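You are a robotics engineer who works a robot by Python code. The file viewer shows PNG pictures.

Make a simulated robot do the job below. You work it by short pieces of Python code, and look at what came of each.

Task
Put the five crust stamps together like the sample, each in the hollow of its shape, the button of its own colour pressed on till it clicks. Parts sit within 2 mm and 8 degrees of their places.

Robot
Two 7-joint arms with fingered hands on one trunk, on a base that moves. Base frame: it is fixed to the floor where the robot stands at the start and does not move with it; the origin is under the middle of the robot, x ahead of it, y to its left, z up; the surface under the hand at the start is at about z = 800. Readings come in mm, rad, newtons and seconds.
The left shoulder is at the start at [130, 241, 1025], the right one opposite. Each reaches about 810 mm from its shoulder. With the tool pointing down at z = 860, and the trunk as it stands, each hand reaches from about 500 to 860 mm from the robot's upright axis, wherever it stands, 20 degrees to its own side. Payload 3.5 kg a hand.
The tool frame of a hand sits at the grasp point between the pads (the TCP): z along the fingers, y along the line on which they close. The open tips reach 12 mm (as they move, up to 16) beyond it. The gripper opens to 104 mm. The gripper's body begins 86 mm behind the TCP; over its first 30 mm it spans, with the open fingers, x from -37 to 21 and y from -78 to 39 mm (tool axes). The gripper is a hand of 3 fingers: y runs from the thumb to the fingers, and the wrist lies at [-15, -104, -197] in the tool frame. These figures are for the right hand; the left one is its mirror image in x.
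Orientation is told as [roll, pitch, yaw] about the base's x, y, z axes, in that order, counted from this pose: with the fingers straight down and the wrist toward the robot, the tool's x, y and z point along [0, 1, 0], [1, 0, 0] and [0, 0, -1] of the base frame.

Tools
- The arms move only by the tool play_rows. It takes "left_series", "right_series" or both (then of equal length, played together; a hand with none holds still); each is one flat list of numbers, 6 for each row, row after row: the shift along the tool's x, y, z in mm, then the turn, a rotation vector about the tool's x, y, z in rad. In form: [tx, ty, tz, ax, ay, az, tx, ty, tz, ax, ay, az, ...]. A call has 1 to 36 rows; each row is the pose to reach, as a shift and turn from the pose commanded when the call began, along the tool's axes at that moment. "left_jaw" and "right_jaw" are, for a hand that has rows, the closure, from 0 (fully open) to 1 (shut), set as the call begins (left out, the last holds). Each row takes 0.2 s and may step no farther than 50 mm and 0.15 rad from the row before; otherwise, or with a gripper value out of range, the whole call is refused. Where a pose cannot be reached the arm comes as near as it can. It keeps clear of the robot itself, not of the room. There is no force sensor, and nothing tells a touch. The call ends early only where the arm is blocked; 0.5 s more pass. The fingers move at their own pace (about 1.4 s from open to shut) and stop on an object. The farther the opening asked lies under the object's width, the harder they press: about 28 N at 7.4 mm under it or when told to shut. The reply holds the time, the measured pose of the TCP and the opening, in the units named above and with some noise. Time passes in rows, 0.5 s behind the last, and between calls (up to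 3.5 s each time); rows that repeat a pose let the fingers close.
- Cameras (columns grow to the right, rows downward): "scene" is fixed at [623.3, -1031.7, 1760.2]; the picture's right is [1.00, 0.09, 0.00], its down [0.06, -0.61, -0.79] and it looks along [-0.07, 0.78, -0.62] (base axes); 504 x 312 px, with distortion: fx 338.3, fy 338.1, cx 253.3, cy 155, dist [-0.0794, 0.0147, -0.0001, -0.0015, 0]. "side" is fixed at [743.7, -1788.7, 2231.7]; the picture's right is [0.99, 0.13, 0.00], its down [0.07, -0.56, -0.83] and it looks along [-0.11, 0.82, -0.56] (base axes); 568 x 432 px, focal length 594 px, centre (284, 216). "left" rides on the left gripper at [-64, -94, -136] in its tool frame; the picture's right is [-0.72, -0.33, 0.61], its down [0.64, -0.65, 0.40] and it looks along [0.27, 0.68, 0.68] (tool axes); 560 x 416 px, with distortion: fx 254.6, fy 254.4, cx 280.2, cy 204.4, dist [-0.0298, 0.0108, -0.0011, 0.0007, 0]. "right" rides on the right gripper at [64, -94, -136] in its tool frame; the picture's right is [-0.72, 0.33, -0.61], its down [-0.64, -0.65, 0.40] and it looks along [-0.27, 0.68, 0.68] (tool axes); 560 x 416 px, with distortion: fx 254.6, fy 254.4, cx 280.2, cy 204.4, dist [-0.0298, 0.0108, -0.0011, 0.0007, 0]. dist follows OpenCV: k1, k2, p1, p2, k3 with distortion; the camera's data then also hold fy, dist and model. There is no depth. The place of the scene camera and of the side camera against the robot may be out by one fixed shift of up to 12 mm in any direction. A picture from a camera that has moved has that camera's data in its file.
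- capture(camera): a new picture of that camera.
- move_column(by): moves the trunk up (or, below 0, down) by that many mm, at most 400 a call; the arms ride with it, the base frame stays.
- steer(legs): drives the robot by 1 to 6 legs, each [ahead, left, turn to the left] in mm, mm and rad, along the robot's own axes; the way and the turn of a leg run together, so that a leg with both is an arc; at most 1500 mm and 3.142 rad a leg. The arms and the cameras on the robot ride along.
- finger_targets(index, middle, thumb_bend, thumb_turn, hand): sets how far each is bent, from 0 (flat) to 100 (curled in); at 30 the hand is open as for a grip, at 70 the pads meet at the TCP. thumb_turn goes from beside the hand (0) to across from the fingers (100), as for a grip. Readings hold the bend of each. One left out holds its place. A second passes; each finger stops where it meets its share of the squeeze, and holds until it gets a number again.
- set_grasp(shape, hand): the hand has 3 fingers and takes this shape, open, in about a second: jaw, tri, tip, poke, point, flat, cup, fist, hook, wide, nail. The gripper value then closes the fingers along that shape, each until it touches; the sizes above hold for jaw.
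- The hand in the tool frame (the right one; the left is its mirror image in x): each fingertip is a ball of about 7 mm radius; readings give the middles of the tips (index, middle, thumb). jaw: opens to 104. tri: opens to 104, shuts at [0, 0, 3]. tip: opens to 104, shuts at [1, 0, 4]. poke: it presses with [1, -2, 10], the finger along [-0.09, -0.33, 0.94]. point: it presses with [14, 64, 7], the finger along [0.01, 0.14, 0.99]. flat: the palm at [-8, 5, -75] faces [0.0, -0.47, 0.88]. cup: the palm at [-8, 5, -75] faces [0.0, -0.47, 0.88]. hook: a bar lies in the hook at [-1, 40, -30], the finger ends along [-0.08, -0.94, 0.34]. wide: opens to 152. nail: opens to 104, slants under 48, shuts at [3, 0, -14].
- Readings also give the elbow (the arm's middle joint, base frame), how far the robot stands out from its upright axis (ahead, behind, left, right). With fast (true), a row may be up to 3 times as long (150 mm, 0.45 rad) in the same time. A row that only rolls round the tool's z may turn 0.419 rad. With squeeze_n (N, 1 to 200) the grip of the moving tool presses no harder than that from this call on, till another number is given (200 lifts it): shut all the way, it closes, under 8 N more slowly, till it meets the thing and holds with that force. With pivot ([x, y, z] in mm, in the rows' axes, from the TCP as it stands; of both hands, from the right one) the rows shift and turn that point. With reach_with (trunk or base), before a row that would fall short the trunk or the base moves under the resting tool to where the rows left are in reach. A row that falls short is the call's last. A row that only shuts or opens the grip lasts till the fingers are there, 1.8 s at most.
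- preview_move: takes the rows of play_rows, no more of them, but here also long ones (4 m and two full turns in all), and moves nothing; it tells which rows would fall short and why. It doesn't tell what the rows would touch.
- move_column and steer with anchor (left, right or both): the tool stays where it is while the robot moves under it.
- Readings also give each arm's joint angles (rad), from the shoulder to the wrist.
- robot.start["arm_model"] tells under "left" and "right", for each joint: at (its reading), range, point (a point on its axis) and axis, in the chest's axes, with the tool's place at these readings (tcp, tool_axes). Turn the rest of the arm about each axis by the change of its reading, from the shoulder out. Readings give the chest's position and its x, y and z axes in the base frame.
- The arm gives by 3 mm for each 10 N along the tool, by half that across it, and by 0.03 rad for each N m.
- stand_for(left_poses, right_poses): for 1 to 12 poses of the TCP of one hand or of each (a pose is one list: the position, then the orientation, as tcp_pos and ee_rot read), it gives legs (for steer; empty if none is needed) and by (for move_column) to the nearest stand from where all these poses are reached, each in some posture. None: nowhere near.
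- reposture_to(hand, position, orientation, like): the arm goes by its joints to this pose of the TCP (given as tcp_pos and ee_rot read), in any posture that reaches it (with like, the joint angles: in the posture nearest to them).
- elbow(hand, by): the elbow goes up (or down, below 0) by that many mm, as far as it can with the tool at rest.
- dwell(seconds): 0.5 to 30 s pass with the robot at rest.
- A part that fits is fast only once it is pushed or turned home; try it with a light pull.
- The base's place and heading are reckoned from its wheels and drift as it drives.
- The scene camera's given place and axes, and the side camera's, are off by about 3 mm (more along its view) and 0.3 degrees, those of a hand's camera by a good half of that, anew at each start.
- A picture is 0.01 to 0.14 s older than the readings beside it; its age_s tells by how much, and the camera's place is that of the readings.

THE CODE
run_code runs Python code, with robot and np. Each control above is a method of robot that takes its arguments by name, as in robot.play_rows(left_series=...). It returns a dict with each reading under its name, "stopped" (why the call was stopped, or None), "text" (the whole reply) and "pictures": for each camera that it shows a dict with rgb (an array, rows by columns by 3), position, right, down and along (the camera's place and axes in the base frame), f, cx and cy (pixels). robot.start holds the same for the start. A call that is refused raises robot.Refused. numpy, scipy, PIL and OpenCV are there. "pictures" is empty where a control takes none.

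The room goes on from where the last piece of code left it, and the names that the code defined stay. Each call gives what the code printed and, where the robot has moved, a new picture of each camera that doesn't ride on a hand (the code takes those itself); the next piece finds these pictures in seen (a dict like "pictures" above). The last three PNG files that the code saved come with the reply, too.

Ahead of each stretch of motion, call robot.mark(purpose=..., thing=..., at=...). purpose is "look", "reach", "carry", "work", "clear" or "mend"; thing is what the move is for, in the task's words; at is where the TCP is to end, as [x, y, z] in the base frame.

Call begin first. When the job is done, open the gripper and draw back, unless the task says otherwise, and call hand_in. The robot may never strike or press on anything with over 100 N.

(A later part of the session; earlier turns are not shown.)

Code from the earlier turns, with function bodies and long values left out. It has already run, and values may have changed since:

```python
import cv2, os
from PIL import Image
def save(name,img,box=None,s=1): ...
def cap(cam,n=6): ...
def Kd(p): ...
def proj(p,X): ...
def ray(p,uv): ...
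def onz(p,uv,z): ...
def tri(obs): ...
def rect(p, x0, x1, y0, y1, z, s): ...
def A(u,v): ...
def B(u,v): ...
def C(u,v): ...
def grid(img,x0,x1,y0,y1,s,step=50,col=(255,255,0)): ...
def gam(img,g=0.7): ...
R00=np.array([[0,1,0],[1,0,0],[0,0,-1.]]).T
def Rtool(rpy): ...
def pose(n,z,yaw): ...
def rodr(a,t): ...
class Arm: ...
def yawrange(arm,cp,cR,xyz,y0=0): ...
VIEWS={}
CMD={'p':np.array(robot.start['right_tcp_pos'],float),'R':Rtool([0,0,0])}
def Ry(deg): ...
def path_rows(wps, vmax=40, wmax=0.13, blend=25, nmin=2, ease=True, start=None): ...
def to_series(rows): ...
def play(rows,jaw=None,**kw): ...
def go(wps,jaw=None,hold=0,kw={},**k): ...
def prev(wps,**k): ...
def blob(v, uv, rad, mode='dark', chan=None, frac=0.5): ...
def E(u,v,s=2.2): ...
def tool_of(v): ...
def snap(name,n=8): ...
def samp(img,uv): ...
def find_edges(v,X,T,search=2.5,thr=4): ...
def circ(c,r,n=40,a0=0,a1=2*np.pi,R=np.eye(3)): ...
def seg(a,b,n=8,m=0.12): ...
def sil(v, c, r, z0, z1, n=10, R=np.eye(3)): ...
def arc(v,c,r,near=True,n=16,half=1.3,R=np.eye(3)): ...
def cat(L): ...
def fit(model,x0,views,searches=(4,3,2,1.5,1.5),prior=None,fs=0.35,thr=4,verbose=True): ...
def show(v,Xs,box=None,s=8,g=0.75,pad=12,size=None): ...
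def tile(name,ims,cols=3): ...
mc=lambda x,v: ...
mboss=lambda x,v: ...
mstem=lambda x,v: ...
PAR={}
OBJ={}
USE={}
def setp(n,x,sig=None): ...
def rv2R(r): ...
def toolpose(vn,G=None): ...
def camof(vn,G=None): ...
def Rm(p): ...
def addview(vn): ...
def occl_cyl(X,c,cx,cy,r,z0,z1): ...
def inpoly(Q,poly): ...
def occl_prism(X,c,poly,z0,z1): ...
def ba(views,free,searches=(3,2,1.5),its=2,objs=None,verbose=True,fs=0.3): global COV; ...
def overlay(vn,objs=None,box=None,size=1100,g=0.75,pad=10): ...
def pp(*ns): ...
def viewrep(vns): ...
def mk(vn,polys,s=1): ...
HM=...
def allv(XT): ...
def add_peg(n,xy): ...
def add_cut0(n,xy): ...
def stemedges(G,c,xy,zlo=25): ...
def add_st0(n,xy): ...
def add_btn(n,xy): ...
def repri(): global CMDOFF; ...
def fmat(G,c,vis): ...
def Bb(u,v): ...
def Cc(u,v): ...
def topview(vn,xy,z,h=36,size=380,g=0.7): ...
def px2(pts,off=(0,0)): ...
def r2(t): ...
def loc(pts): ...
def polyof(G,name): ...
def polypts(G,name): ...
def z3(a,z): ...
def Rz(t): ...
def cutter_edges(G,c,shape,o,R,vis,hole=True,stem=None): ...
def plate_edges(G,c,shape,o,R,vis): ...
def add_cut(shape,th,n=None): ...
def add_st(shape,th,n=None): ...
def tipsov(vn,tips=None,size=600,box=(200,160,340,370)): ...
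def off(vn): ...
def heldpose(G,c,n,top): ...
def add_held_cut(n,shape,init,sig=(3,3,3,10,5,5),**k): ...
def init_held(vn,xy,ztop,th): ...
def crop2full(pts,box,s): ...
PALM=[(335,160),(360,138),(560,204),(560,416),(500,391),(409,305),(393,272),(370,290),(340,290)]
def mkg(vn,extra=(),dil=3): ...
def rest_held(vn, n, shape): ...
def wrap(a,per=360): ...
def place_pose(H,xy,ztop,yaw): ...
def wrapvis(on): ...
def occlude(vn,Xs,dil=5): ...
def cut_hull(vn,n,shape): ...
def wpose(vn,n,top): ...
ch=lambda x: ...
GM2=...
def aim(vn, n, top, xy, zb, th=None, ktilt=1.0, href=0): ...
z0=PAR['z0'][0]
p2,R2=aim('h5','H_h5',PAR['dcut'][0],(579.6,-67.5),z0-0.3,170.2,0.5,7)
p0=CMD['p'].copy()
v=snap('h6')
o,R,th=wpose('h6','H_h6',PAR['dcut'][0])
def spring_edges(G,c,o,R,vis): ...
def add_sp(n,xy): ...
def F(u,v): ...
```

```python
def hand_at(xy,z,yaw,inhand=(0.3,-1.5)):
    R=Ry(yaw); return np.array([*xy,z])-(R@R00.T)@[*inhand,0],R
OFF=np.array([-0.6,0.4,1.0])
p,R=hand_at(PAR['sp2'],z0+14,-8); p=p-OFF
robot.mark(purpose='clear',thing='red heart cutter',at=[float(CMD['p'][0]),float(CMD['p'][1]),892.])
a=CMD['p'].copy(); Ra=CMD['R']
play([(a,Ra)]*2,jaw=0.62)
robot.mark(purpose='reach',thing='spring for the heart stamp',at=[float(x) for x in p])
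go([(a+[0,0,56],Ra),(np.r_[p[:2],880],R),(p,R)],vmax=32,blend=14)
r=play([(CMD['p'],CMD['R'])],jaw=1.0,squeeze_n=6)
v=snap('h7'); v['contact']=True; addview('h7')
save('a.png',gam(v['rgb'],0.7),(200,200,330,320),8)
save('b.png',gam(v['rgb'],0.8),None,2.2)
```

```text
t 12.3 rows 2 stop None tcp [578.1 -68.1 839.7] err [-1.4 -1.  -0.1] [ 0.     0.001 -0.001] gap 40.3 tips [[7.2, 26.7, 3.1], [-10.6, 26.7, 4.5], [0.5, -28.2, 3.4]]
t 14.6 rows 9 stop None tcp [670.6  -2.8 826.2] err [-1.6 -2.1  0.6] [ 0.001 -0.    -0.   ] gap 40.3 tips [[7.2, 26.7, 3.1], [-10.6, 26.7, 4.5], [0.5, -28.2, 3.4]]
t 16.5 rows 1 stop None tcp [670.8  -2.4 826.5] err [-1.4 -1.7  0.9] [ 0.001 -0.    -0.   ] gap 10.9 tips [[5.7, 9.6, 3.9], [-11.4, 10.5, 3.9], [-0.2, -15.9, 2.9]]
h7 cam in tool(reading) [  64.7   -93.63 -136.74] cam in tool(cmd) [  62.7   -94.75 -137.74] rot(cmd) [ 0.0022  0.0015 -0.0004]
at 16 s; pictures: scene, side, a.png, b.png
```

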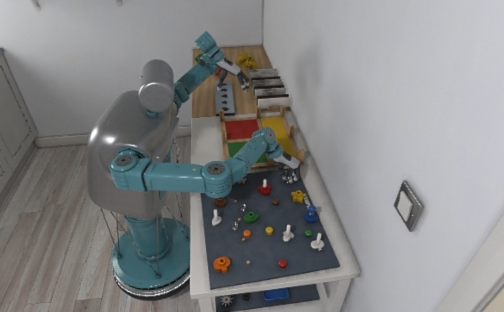

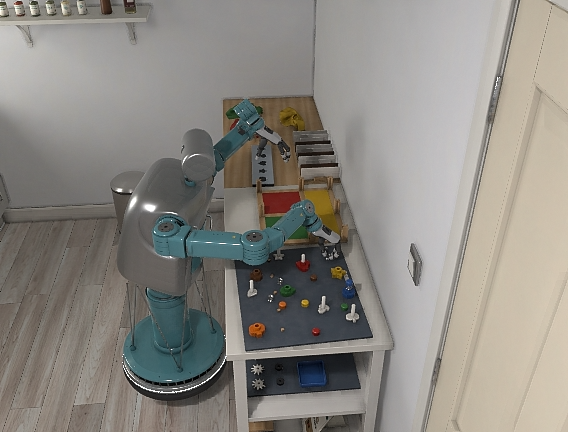

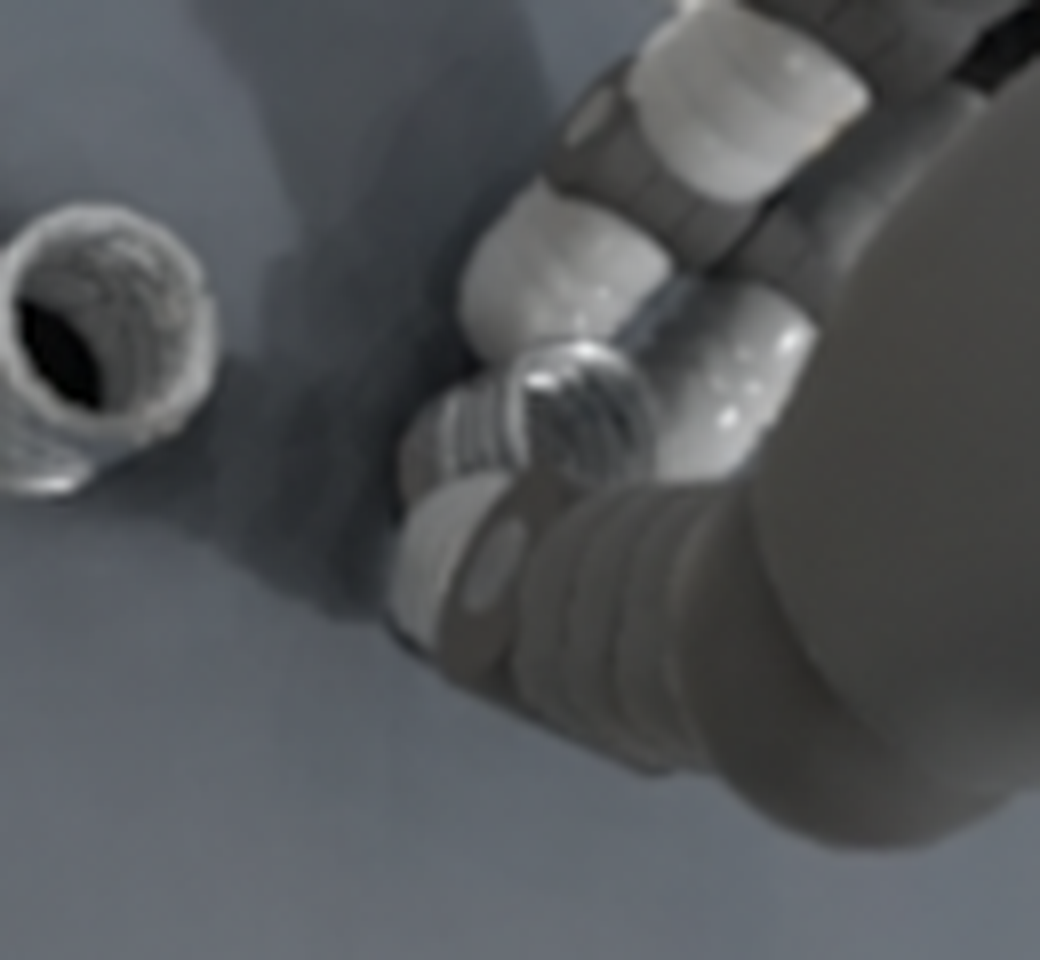

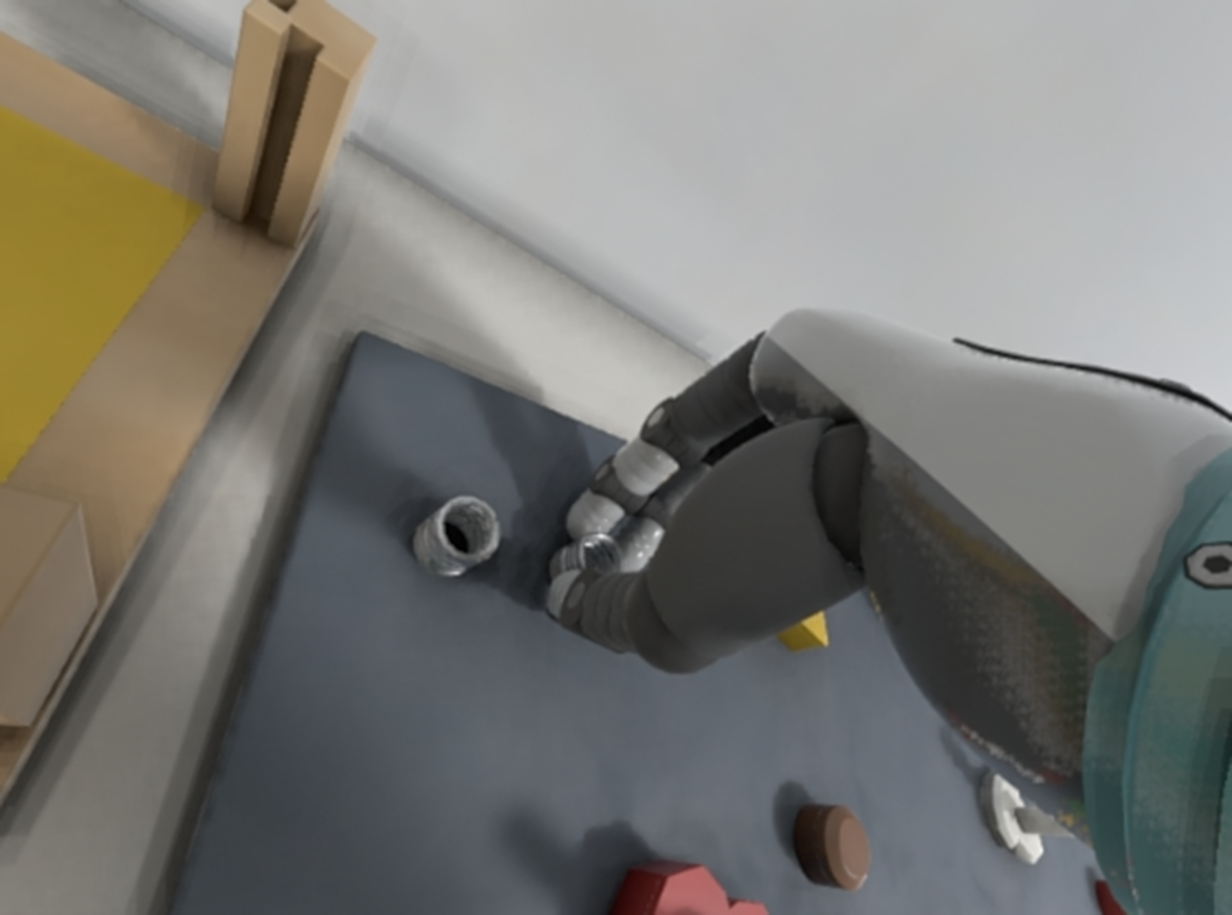

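```python
src3=r'''
def stem_parts(G,cl,zlo):
    h,r=G['dst']; rt,ht=G['dtip']; d=cl['position']; a=np.arctan2(d[1],d[0]); hd=np.hypot(d[0],d[1])
    L=[sil(cl,np.zeros(3),r,zlo,h-ht-0.5,18),circ([0,0,h],rt,24,a+np.pi-np.pi,a+np.pi+np.pi)]
    tn=hd/(d[2]-h); k=(r-rt)/ht/max(tn,1e-3); b=np.pi/2+np.arcsin(min(k,0.95))
    for s in (1,-1):
        e=np.array([np.cos(a+s*b),np.sin(a+s*b),0]); L.append(seg(e*r+[0,0,h-ht],e*rt+[0,0,h],4,0.15))
    X,T=cat(L); V=np.ones(len(X),bool)
    if k>0.75: V[36:]=False
    return X,T,V
def plate_edges(G,c,shape,o,R,vis):
    cl={'position':R.T@(c['position']-o)}; h1,h2,ch=G['dpl']; h,r=G['dst']
    poly,pt,t,n=polypts(G,'Q_'+shape)
    d=cl['position']-z3(pt,0); k=-(d[:,:2]*n).sum(1)/d[:,2]
    j=np.stack([0*k,h1*k,h2*k-ch],1).argmax(1)
    Xp=z3(pt-n*(ch*(j==2))[:,None],np.array([0,h1,h2])[j])
    S,Ts,Vs=stem_parts(G,cl,12)
    X,T=cat([(Xp,z3(t,0)),(S,Ts)]); V=np.ones(len(X),bool)
    if vis:
        m=len(pt); V[:m]=~occl_cyl(Xp,cl,0,0,r+1.5,0,h+1)&~occl_prism(Xp+z3(n,0)*1.0,cl,poly,0,h1)
        dd=cl['position']-S; Gp=S[:,:2]-dd[:,:2]*((S[:,2]-h1)/dd[:,2])[:,None]
        V[m:]=~inpoly(Gp/1.12,poly)&Vs
    return o+X@R.T,T@R.T,V
def add_st(shape,th,n=None):
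    n=n or 's_'+shape; PAR[n][2]=th
    OBJ[n]={'p':[n,'z0','dst','dtip','dpl','Q_'+shape],'f':lambda G,c,vis: plate_edges(G,c,shape,np.array([*G[n][:2],G['z0'][0]]),Rz(G[n][2]),vis)}; wrapvis(n)
def add_asm(n,shape,x,spring=False):
    # cutter on the mat with the stem through it; the stem's top has its own xy
    setp(n,x,[3,3,8]); setp(n+'_t',[0,0],0.35)
    def f(G,c,vis):
        o=np.array([*G[n][:2],G['z0'][0]]); H=G['dcut'][0]
        A=cutter_edges(G,c,shape,o,Rz(G[n][2]),vis,hole=False,stem=[(7.5,H-1,G['dst'][0]+1)]+([(10.5,H-1,H+G['dsp'][0]+1)] if spring else []))
        o2=o+[*G[n+'_t'],0]; S,T,V=stem_parts(G,{'position':c['position']-o2},H+(G['dsp'][0]+2 if spring else 3))
        return np.r_[A[0],S+o2],np.r_[A[1],T],np.r_[A[2],V]
    OBJ[n]={'p':[n,n+'_t','z0','dcut','dst','dtip','P_'+shape],'f':f}; wrapvis(n)
def spring_edges(G,c,o,R,vis):
    h,ro,ri=G['dsp']; cl={'position':R.T@(c['position']-o)}
    X,T=cat([arc(cl,[0,0,h-1],ro,False,22,1.4),sil(cl,np.zeros(3),ro,2,h-2,10),arc(cl,[0,0,1],ro,True,16,1.3),arc(cl,[0,0,h-1],ri,True,18,1.2)])
    return o+X@R.T,T@R.T,np.ones(len(X),bool)
def add_held_sp(n,init,sig=(2,2,1,1,5,5)):
    setp(n,init,sig); OBJ[n]={'p':[n,'dsp'],'held':True,'w':0.7,'f':lambda G,c,vis: spring_edges(G,c,*heldpose(G,c,n,G['dsp'][0]),vis)}
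'''
exec(src3)
setp('dtip',[4.2,5],[1,3]); PAR['dst'][0]=59.5
for sh,n in (('heart','s_heart'),('star','s_star'),('heart','s_heart2')): add_st(sh,PAR[n][2],n)
def add_st0(n,xy):
    setp(n,[*xy,0])
    def f(G,c,vis):
        o=np.array([*G[n][:2],G['z0'][0]]); S,T,V=stem_parts(G,{'position':c['position']-o},28); return S+o,T,V
    OBJ[n]={'p':[n,'z0','dst','dtip'],'f':f}; wrapvis(n)
for n in ('s_acorn','s_pump','s_leaf'): add_st0(n,PAR[n][:2])
old=[v for v in VIEWS if v!='h7']
ba(old,lambda n:n in('dtip','dst','dsp'),searches=(2,1.5,1.5),verbose=False)
ba(old,lambda n:n!='v:h7',searches=(1.5,1.5),verbose=False)
pp('dst','dtip','dsp','z0','mount','sp1','sp2','s_heart','s_star')
SM=crop2full([(460,290),(480,230),(545,180),(560,130),(690,0),(1040,0),(1040,800),(880,850),(650,775),(440,680),(385,610),(400,520),(450,478),(520,470),(545,460),(600,485),(665,478),(665,400),(620,335),(560,330),(490,355)],(200,200),8)
def mks(vn,extra=()):
    m=np.zeros((416,560),np.uint8)
    for p in [PALM,SM,[(285,203),(305,178),(345,150),(345,210)]]+list(extra): cv2.fillPoly(m,[np.round(np.array(p)).astype(np.int32)],1)
    VIEWS[vn]['mask']=m>0
mks('h7')
add_asm('a_heart','heart',[579.6,-67.5,171])
add_sp('sp2g',PAR['sp2'])
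USE['h7']=['mat','sp1','k_acorn','a_heart','s_acorn','b_star','sp2g']
ba(['h7'],lambda n:n in('v:h7',),objs=['mat','sp1','k_acorn','a_heart','s_acorn','b_star'],searches=(4,3,2,1.5))
ba(['h7'],lambda n:n in('sp2g',),objs=['sp2g'],searches=(4,3,2,1.5)); pp('sp2g'); viewrep(['h7'])
HS=init_held('h7',PAR['sp2g'],PAR['z0'][0]+PAR['dsp'][0],0); print(HS)
tile('a.png',[overlay('h7',['sp2g'],size=420),overlay('h7',['sp1'],size=420),overlay('h3',['s_star'],size=420,pad=3),overlay('h2',['s_star'],size=420,pad=3),overlay('h1',['s_heart'],size=420,pad=3),overlay('h1',['s_star'],size=420,pad=3)])
```

```text
dst [59.55  6.11] +-[0.64 0.04]
  dtip [4.81 1.62] +-[0.18 0.56]
  dsp [18.11  8.97  7.13] +-[0.17 0.05 0.1 ]
  z0 [812.25] +-[0.78]
  mount [-0.58 -0.6   0.79 -0.62  0.29  0.07] +-[0.55 0.6  0.74 0.18 0.17 0.48]
  sp1 [657.49  39.14] +-[0.7  0.66]
  sp2 [671.58  -1.73] +-[0.66 0.63]
  s_heart [579.69 -67.41 169.98] +-[0.64 0.51 0.53]
  s_star [480.09 -19.49 171.28] +-[0.59 0.55 0.2 ]
h7 mat:12/0.22 sp1:73/0.17 k_acorn:32/1.06 a_heart:18/0.34 b_star:9/0.17
h7 sp2g:34/0.20
  sp2g [670.37  -2.68] +-[0.28 0.21]
h7 fit [672.44  -1.91 825.98] | cam [-1.4  0.3  1.   2.   0.9 -1.3] | read [-1.6 -0.5  0.5  0.8 -0.8 -1.2] | cmd [-0.2  1.2 -0.4 -0.2 -0.7 -0.9]
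[np.float64(-1.9504983047229045), np.float64(-1.0506208238979569), np.float64(4.3834139726480155), np.float64(7.951109204155395), 0, 0]
at 16 s; pictures: a.png
```

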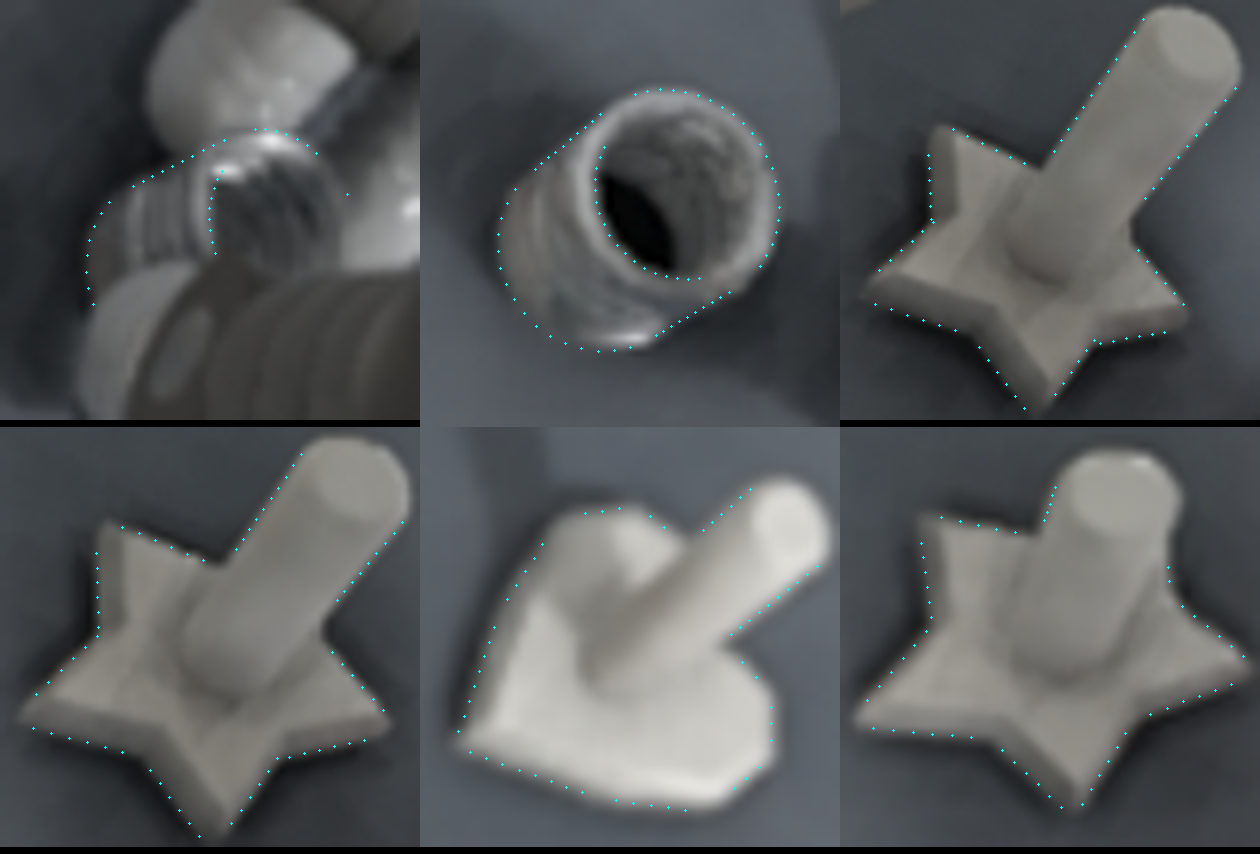

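```python
def stem_parts(G,cl,zlo):
    h,r=G['dst']; rt,ht=G['dtip']; d=cl['position']; a=np.arctan2(d[1],d[0])
    aa=a+np.pi+np.linspace(-1.45,1.45,20); n=np.c_[np.cos(aa),np.sin(aa)]; t=np.c_[-n[:,1],n[:,0]]
    k=-(d[:2]*n).sum(1)/(d[2]-h); top=(ht*k)>(r-rt)
    Xf=z3(n*np.where(top,rt,r)[:,None],np.where(top,h,h-ht))
    X,T=cat([sil(cl,np.zeros(3),r,zlo,h-ht-0.5,18),(Xf,z3(t,0)),arc(cl,[0,0,h],rt,True,10,1.2)])
    return X,T,np.ones(len(X),bool)
setp('dtip',[4.6,2.5],[0.5,1.0])
ba(old,lambda n:n in('dtip','dst'),searches=(2,1.5,1.5),verbose=False)
ba(old,lambda n:n!='v:h7',searches=(1.5,1.5),verbose=False)
pp('dst','dtip','z0','s_heart'); z0=PAR['z0'][0]
HS=np.array(HS,float)
p,R=place_pose(HS,PAR['s_heart'][:2],z0+PAR['dst'][0]+4+PAR['dsp'][0],-10); print(p)
robot.mark(purpose='carry',thing='spring onto the heart stamp',at=[float(p[0]),float(p[1]),855.])
a=CMD['p'].copy()
go([(a+[0,0,45],CMD['R']),((a+p)/2*[1,1,0]+[0,0,900],R),(p-OFF+[0,0,8],R),(p-OFF,R)],vmax=32,blend=10)
v=snap('h8'); addview('h8'); mks('h8')
save('a.png',gam(v['rgb'],0.7),(180,200,330,340),8)
```

```text
dst [59.1   6.11] +-[0.22 0.04]
  dtip [4.57 1.99] +-[0.08 0.17]
  z0 [812.22] +-[0.78]
  s_heart [579.35 -67.39 169.97] +-[0.55 0.51 0.53]
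[581.45049562 -66.69468033 889.06748389]
t 18.4 rows 7 stop None tcp [580.6 -68.7 888.4] err [-1.5 -1.6  0.3] [-0.001  0.    -0.   ] gap 8.2 tips [[6.1, 10.1, 5.0], [-11.6, 9.0, 4.6], [-0.2, -17.2, 3.6]]
h8 cam in tool(reading) [  65.55  -94.28 -137.27] cam in tool(cmd) [  63.9   -95.4  -137.53] rot(cmd) [-0.0003  0.0017  0.0014]
at 18 s; pictures: scene, side, a.png
```

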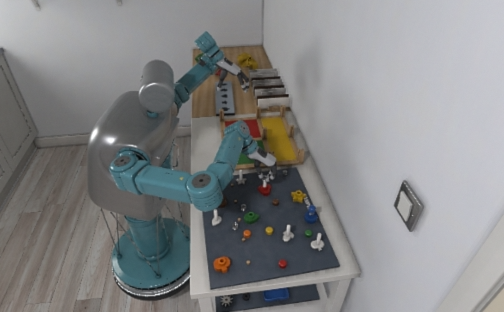

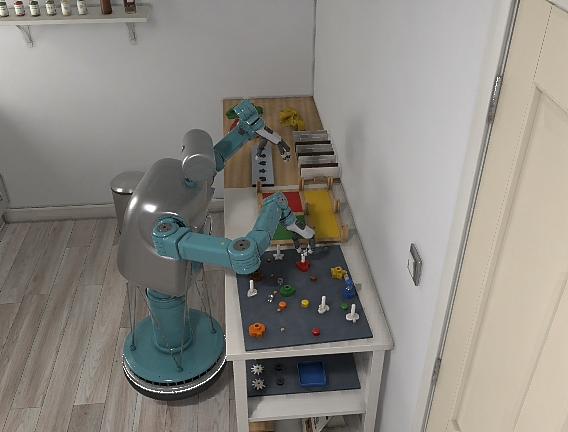

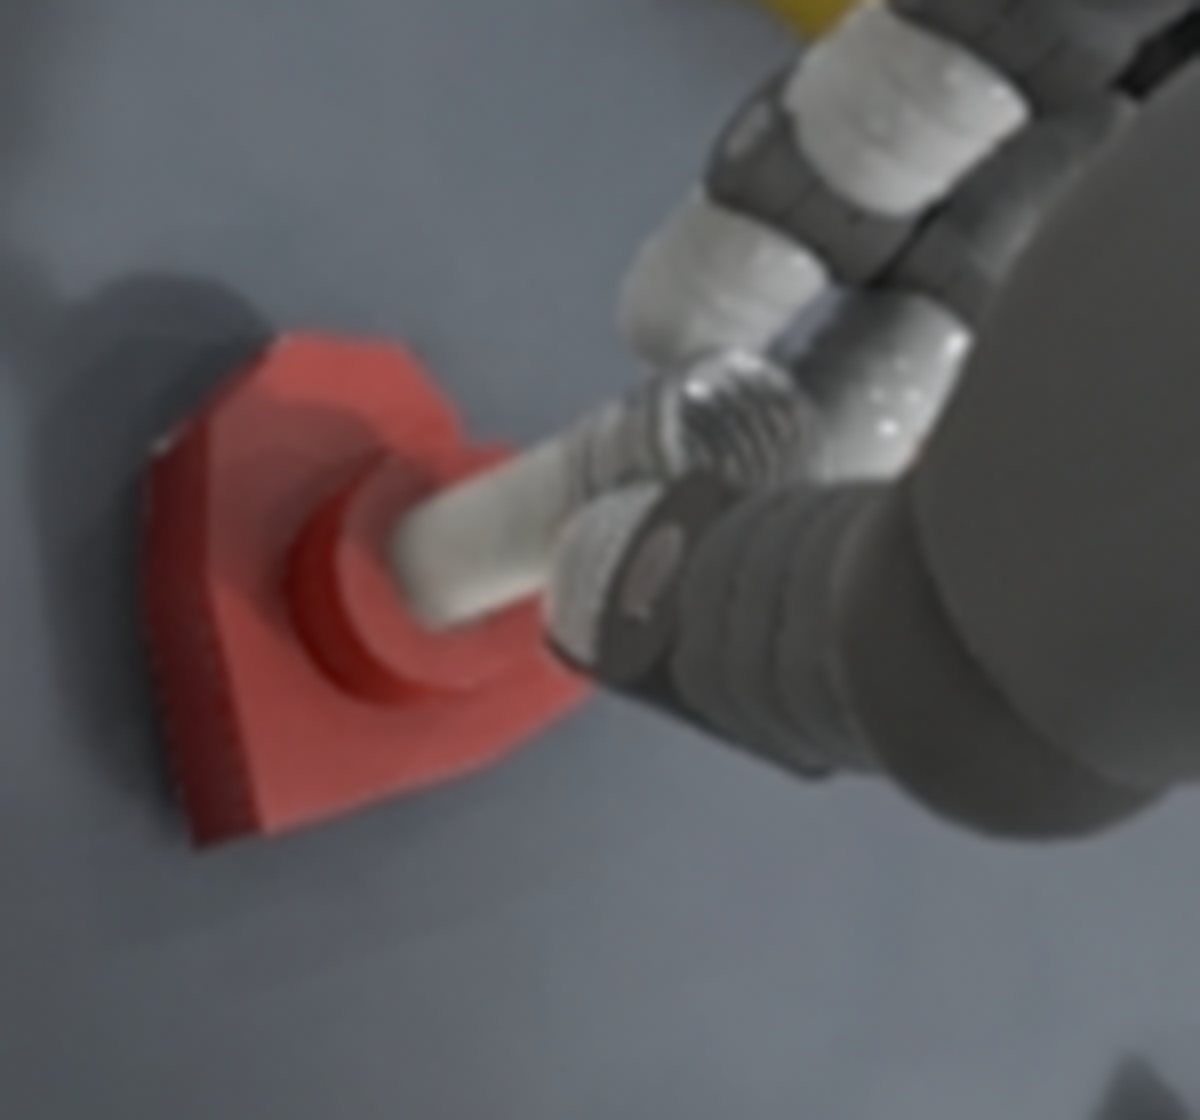

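```python
def cyl_hull(vn,n,h,r):
    o,R=heldpose(PAR,camof(vn),n,h); return [o+np.r_[circ([0,0,0],r)[0],circ([0,0,h],r)[0]]@R.T]
add_held_sp('H_h8',HS,sig=(1,1,0.5,1,3,3)); occlude('h8',cyl_hull('h8','H_h8',PAR['dsp'][0],9))
USE['h8']=['mat','a_heart','b_leaf','b_star','k_star','k_pump','peg3','s_star','sp1','sp3','H_h8']
ba(['h8'],lambda n:n in('v:h8','H_h8','a_heart','a_heart_t'),searches=(4,3,2,1.5))
repri(); ba(list(VIEWS),lambda n:True,searches=(1.5,1.5),verbose=False)
pp('H_h8','a_heart','a_heart_t','s_heart','z0','mount'); viewrep(['h7','h8'])
o,R,th=wpose('h8','H_h8',PAR['dsp'][0]); print('bottom',o,'top',o+R[:,2]*18)
tile('a.png',[overlay('h8',['H_h8','a_heart'],size=1000,pad=4)])
```

```text
h8 mat:37/0.09 a_heart:111/0.12 b_leaf:135/0.11 b_star:159/0.11 k_star:40/0.19 k_pump:40/0.15 s_star:33/0.06 sp1:75/0.09 sp3:58/0.14 H_h8:33/0.27
  H_h8 [-2.7  -1.48  4.27  7.95 -0.16  0.36] +-[0.59 0.5  0.47 1.   1.56 2.12]
  a_heart [579.27 -67.85 171.05] +-[0.48 0.46 0.48]
  a_heart_t [0.37 0.42] +-[0.26 0.25]
  s_heart [579.39 -67.27 170.02] +-[0.5  0.45 0.53]
  z0 [812.73] +-[0.68]
  mount [-0.67 -0.37  0.69 -0.62  0.28  0.23] +-[0.5  0.55 0.68 0.17 0.15 0.43]
h7 fit [671.83  -1.78 826.65] | cam [-0.8  0.2  0.3  1.8  0.2 -0.5] | read [-1.  -0.6 -0.2  0.5 -1.5 -0.5] | cmd [ 0.4  1.1 -1.1 -0.5 -1.3 -0.1]
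h8 fit [580.49 -67.96 888.51] | cam [0.1 1.1 1.  0.7 0.8 1. ] | read [ 0.1 -0.7 -0.1 -0.  -0.8 -0.9] | cmd [ 1.6  0.9 -0.4  1.  -1.  -0.5]
bottom [577.43140572 -68.99321744 874.67684944] top [577.5698717  -68.94578551 892.67625436]
at 18 s; pictures: a.png
```

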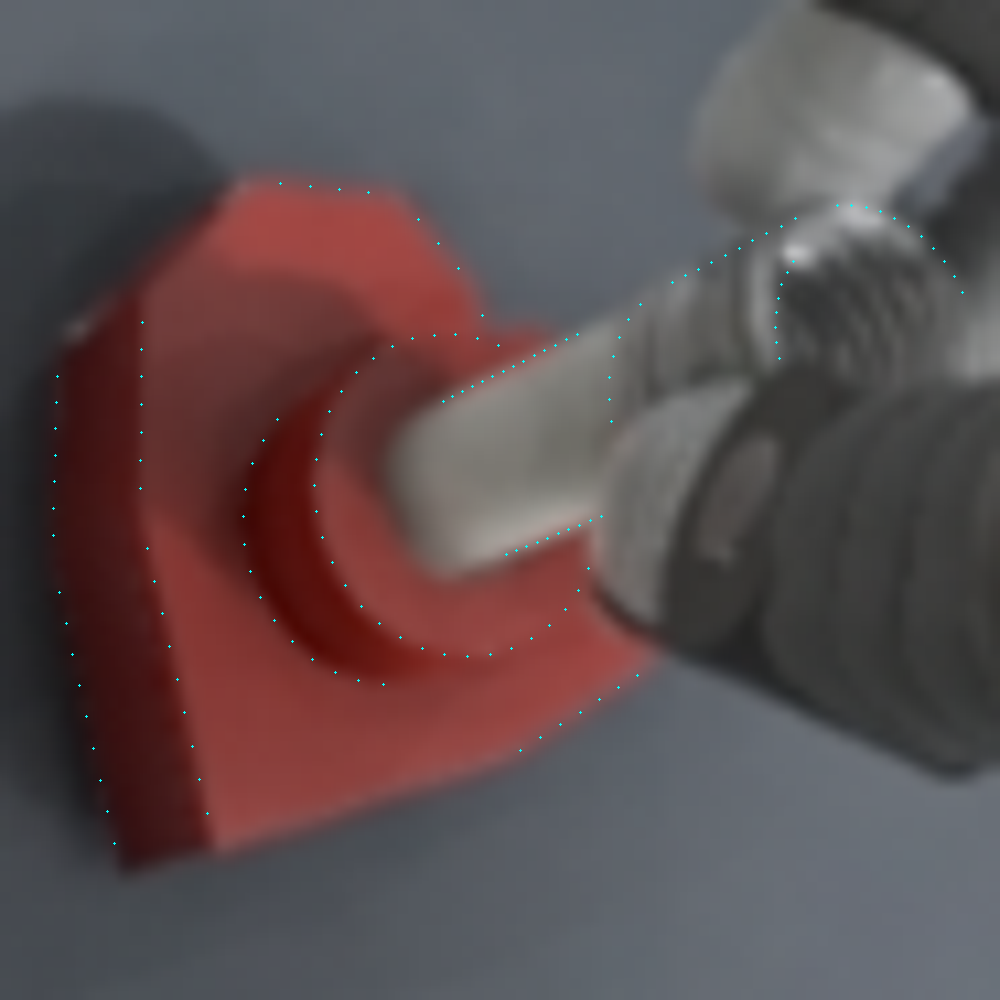

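```python
z0=PAR['z0'][0]; tgt=(579.5,-67.45)
p1,R1=aim('h8','H_h8',PAR['dsp'][0],tgt,z0+60.5,None,0.0)
p2,_=aim('h8','H_h8',PAR['dsp'][0],tgt,z0+29,None,0.0)
play([(p1,R1)]+[(p1+(p2-p1)*u,R1) for u in (0.1,0.3,0.6,0.87,1)])
v=snap('h9'); v['contact']=True; addview('h9'); mks('h9')
save('a.png',gam(v['rgb'],0.7),(180,200,330,340),8)
```

```text
t 19.9 rows 6 stop None tcp [582.5 -66.1 857. ] err [-1.6 -0.5  1.9] [-0.001  0.002 -0.   ] gap 8.1 tips [[5.5, 9.5, 4.6], [-11.6, 9.0, 4.6], [-0.2, -17.2, 3.6]]
h9 cam in tool(reading) [  64.49  -94.26 -136.18] cam in tool(cmd) [  63.85  -95.46 -138.18] rot(cmd) [0.0006 0.0008 0.0016]
at 20 s; pictures: scene, side, a.png
```

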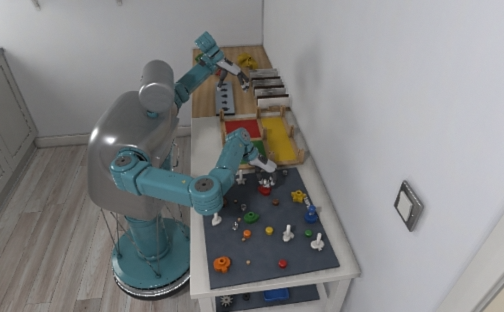

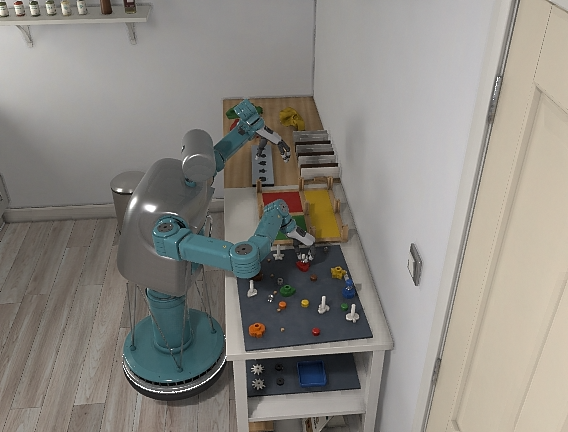

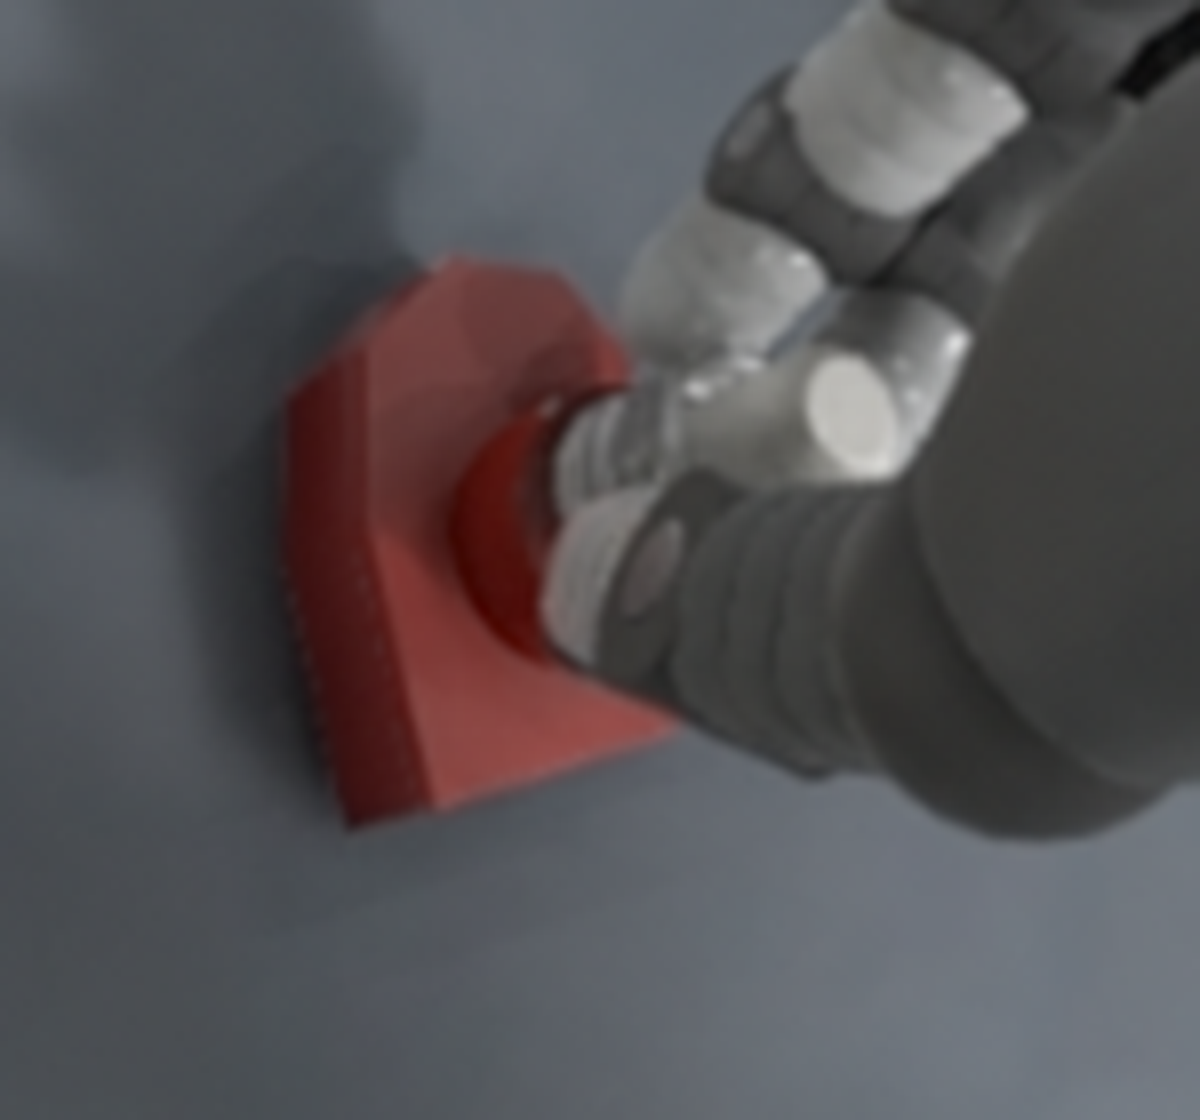

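```python
pp('k_heart','dbtn')
OFF=np.array([-1.0,-0.3,0.8])
p,R=hand_at(PAR['k_heart'],z0+14,-12,(-1,-1.5)); p=p-OFF
a=CMD['p'].copy(); Ra=CMD['R']
robot.mark(purpose='clear',thing='spring on the heart stamp',at=[float(a[0]),float(a[1]),895.])
play([(a,Ra)]*2,jaw=0.55,squeeze_n=200)
robot.mark(purpose='reach',thing='red button',at=[float(x) for x in p])
go([(a+[0,0,52],Ra),(np.r_[p[:2],905],R),(p,R)],vmax=45,blend=22)
v=snap('h10'); addview('h10'); mk('h10',[HM],2.2)
save('a.png',gam(v['rgb'],0.7),(180,200,330,340),8)
save('b.png',gam(v['rgb'],0.8),None,2.2)
```

```text
k_heart [ 659.07 -400.66] +-[0.95 0.88]
  dbtn [15.34 12.19  1.5 ] +-[0.27 0.13 0.01]
t 21.7 rows 2 stop None tcp [582.5 -66.1 856.9] err [-1.6 -0.5  1.8] [-0.001  0.002 -0.   ] gap 46.2 tips [[6.3, 30.0, 4.0], [-11.1, 29.9, 3.7], [0.5, -31.3, 3.7]]
t 24.7 rows 13 stop None tcp [ 658.7 -399.9  826.1] err [-2.7 -0.8  0.2] [0.002 0.001 0.002] gap 46.2 tips [[6.3, 30.0, 4.0], [-11.0, 30.7, 4.5], [0.5, -31.3, 3.7]]
h10 cam in tool(reading) [  64.87  -92.99 -135.88] cam in tool(cmd) [  63.03  -95.45 -136.27] rot(cmd) [0.0038 0.0029 0.0063]
at 25 s; pictures: scene, side, a.png, b.png
```

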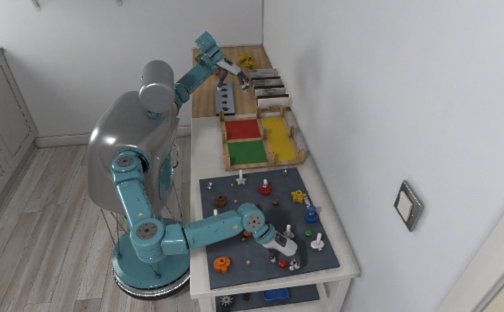

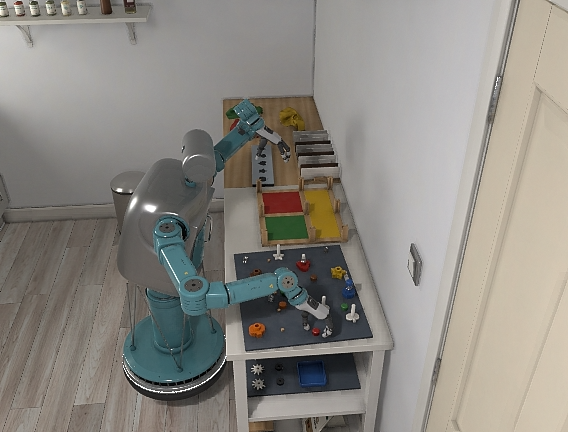

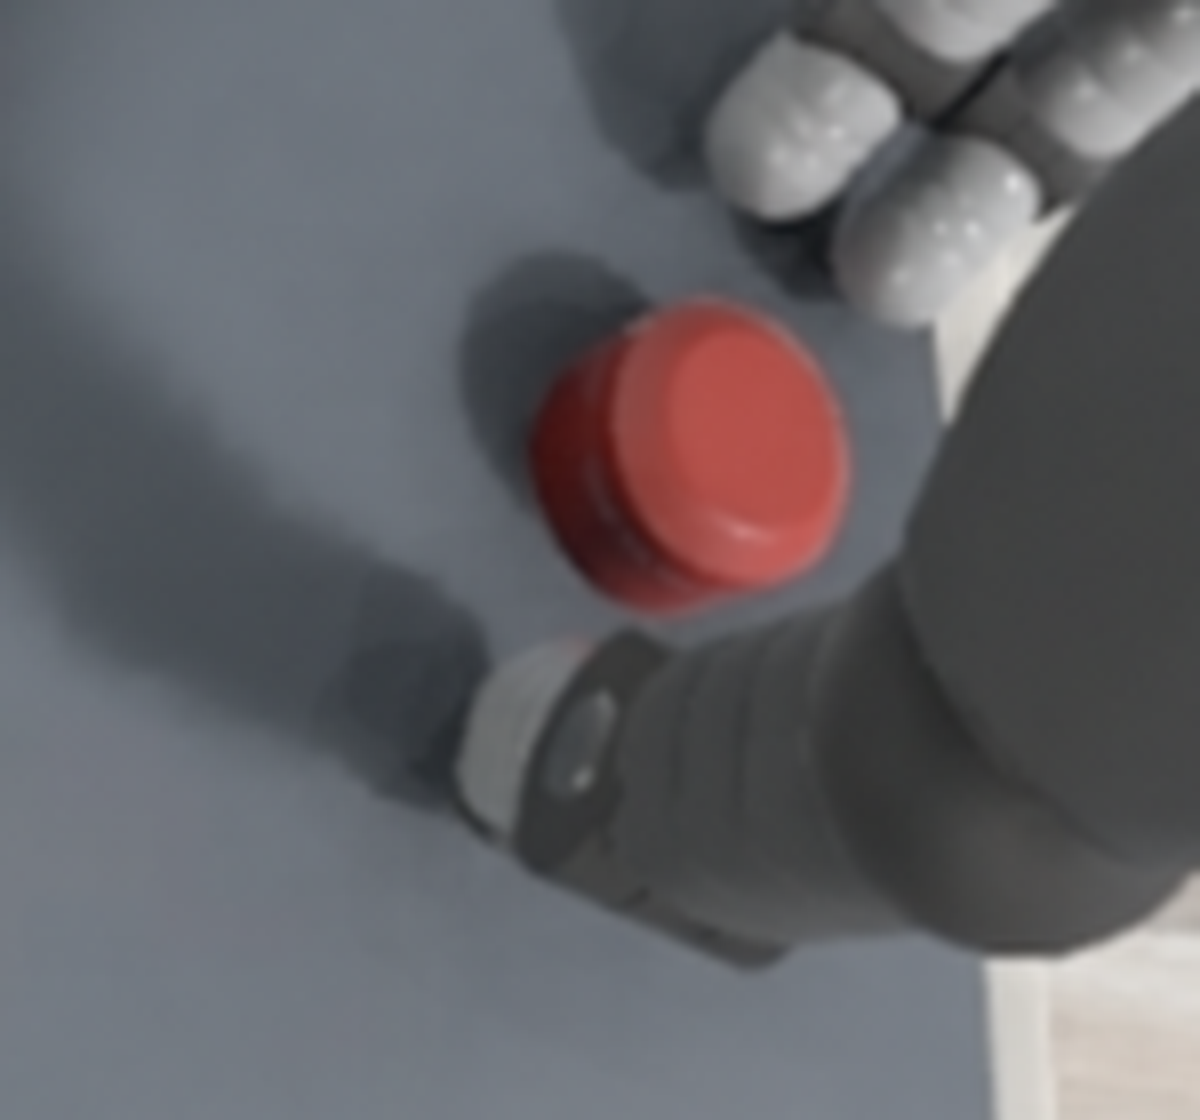

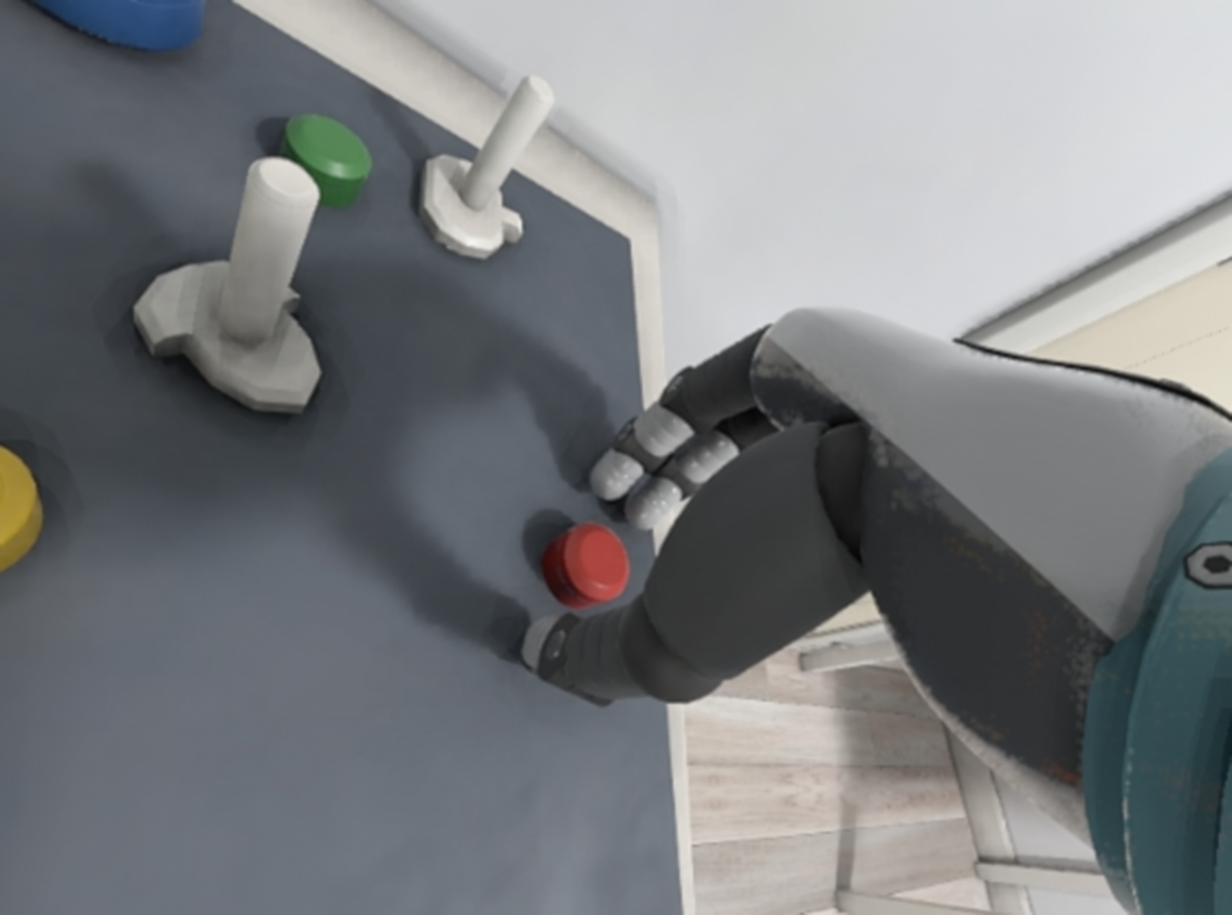

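```python
src4=r'''
def btn_edges(G,c,o,R,vis):
    h,r,hs,rt=G['dbt']; cl={'position':R.T@(c['position']-o)}; d=cl['position']; a=np.arctan2(d[1],d[0])
    aa=a+np.pi+np.linspace(-1.5,1.5,26); n=np.c_[np.cos(aa),np.sin(aa)]; t=np.c_[-n[:,1],n[:,0]]
    k=-(d[:2]*n).sum(1)/(d[2]-h); top=((h-hs)*k)>(r-rt)
    Xf=z3(n*np.where(top,rt,r)[:,None],np.where(top,h,hs))
    X,T=cat([(Xf,z3(t,0)),sil(cl,np.zeros(3),r,1,hs-1,6),arc(cl,[0,0,0],r,True,22,1.35),arc(cl,[0,0,hs],r,True,22,1.3),arc(cl,[0,0,h],rt,True,12,1.2)])
    V=np.ones(len(X),bool); ppx=254/np.linalg.norm(d); tn=np.hypot(d[0],d[1])/np.linalg.norm(d)
    if tn*hs*ppx<4: V[38:]=False
    if ppx<1.1: V[82:]=False
    return o+X@R.T,T@R.T,V
def add_btn(n,xy):
    setp(n,xy); OBJ[n]={'p':[n,'z0','dbt'],'w':0.7,'f':lambda G,c,vis: btn_edges(G,c,np.array([*G[n],G['z0'][0]]),np.eye(3),vis)}; wrapvis(n)
def add_held_btn(n,init,sig=(2,2,1,1,5,5)):
    setp(n,init,sig); OBJ[n]={'p':[n,'dbt'],'held':True,'f':lambda G,c,vis: btn_edges(G,c,*heldpose(G,c,n,G['dbt'][0]),vis)}
'''
exec(src4)
setp('dbt',[14.5,13,12,9.5],2)
for n in ('k_heart','k_star','k_pump','k_leaf','k_acorn'): add_btn(n,PAR[n])
USE['h10']=['mat','s_acorn','s_pump','k_leaf','k_star','k_heart']
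ba(['h10'],lambda n:n in('v:h10','k_heart','s_pump','k_leaf'),searches=(6,4,3,2))
VS=[v for v in VIEWS if v in USE]
ba(VS,lambda n:n.startswith('k_') or n=='dbt',searches=(2,2,1.5),verbose=False)
repri(); ba(VS,lambda n:True,searches=(2,1.5,1.5),verbose=False)
pp('dbt','k_heart','k_star','k_leaf','s_acorn','s_pump','z0','mount'); viewrep(['h10'])
p,R=toolpose('h10'); print('button in hand',(R@R00.T).T@(np.array([*PAR['k_heart'],PAR['z0'][0]])-p))
z0=PAR['z0'][0]
tile('a.png',[overlay('h10',['k_heart'],size=600,pad=4),overlay('h10',['k_leaf'],size=600,pad=4),topview('h10',PAR['s_acorn'],z0+3,size=600),topview('h10',PAR['s_pump'],z0+3,size=600)],2)
```

```text
h10 mat:30/0.43 s_acorn:66/0.13 s_pump:64/0.15 k_leaf:78/0.44 k_star:26/0.61 k_heart:64/0.51
  dbt [15.77 12.49 12.68  9.1 ] +-[0.19 0.04 0.06 0.2 ]
  k_heart [ 659.53 -400.71] +-[0.59 0.58]
  k_star [ 609.27 -270.1 ] +-[0.49 0.47]
  k_leaf [ 745.61 -270.69] +-[0.59 0.55]
  s_acorn [ 673.72 -286.16    0.  ] +-[  0.53   0.49 100.  ]
  s_pump [ 775.77 -312.96    0.  ] +-[  0.68   0.57 100.  ]
  z0 [812.6] +-[0.66]
  mount [-0.99 -0.56  0.59 -0.65  0.18  0.61] +-[0.44 0.48 0.65 0.15 0.14 0.28]
h10 fit [ 659.3  -399.22  826.03] | cam [ 0.6  0.5 -0.4  1.2  2.4  2.3] | read [-0.6 -0.7  0.1 -0.4  0.  -1.6] | cmd [ 2.1  0.1 -0.1 -2.6 -0.6 -4. ]
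button in hand [  0.5416067   -1.44760148 -13.42935865]
at 25 s; pictures: a.png
```

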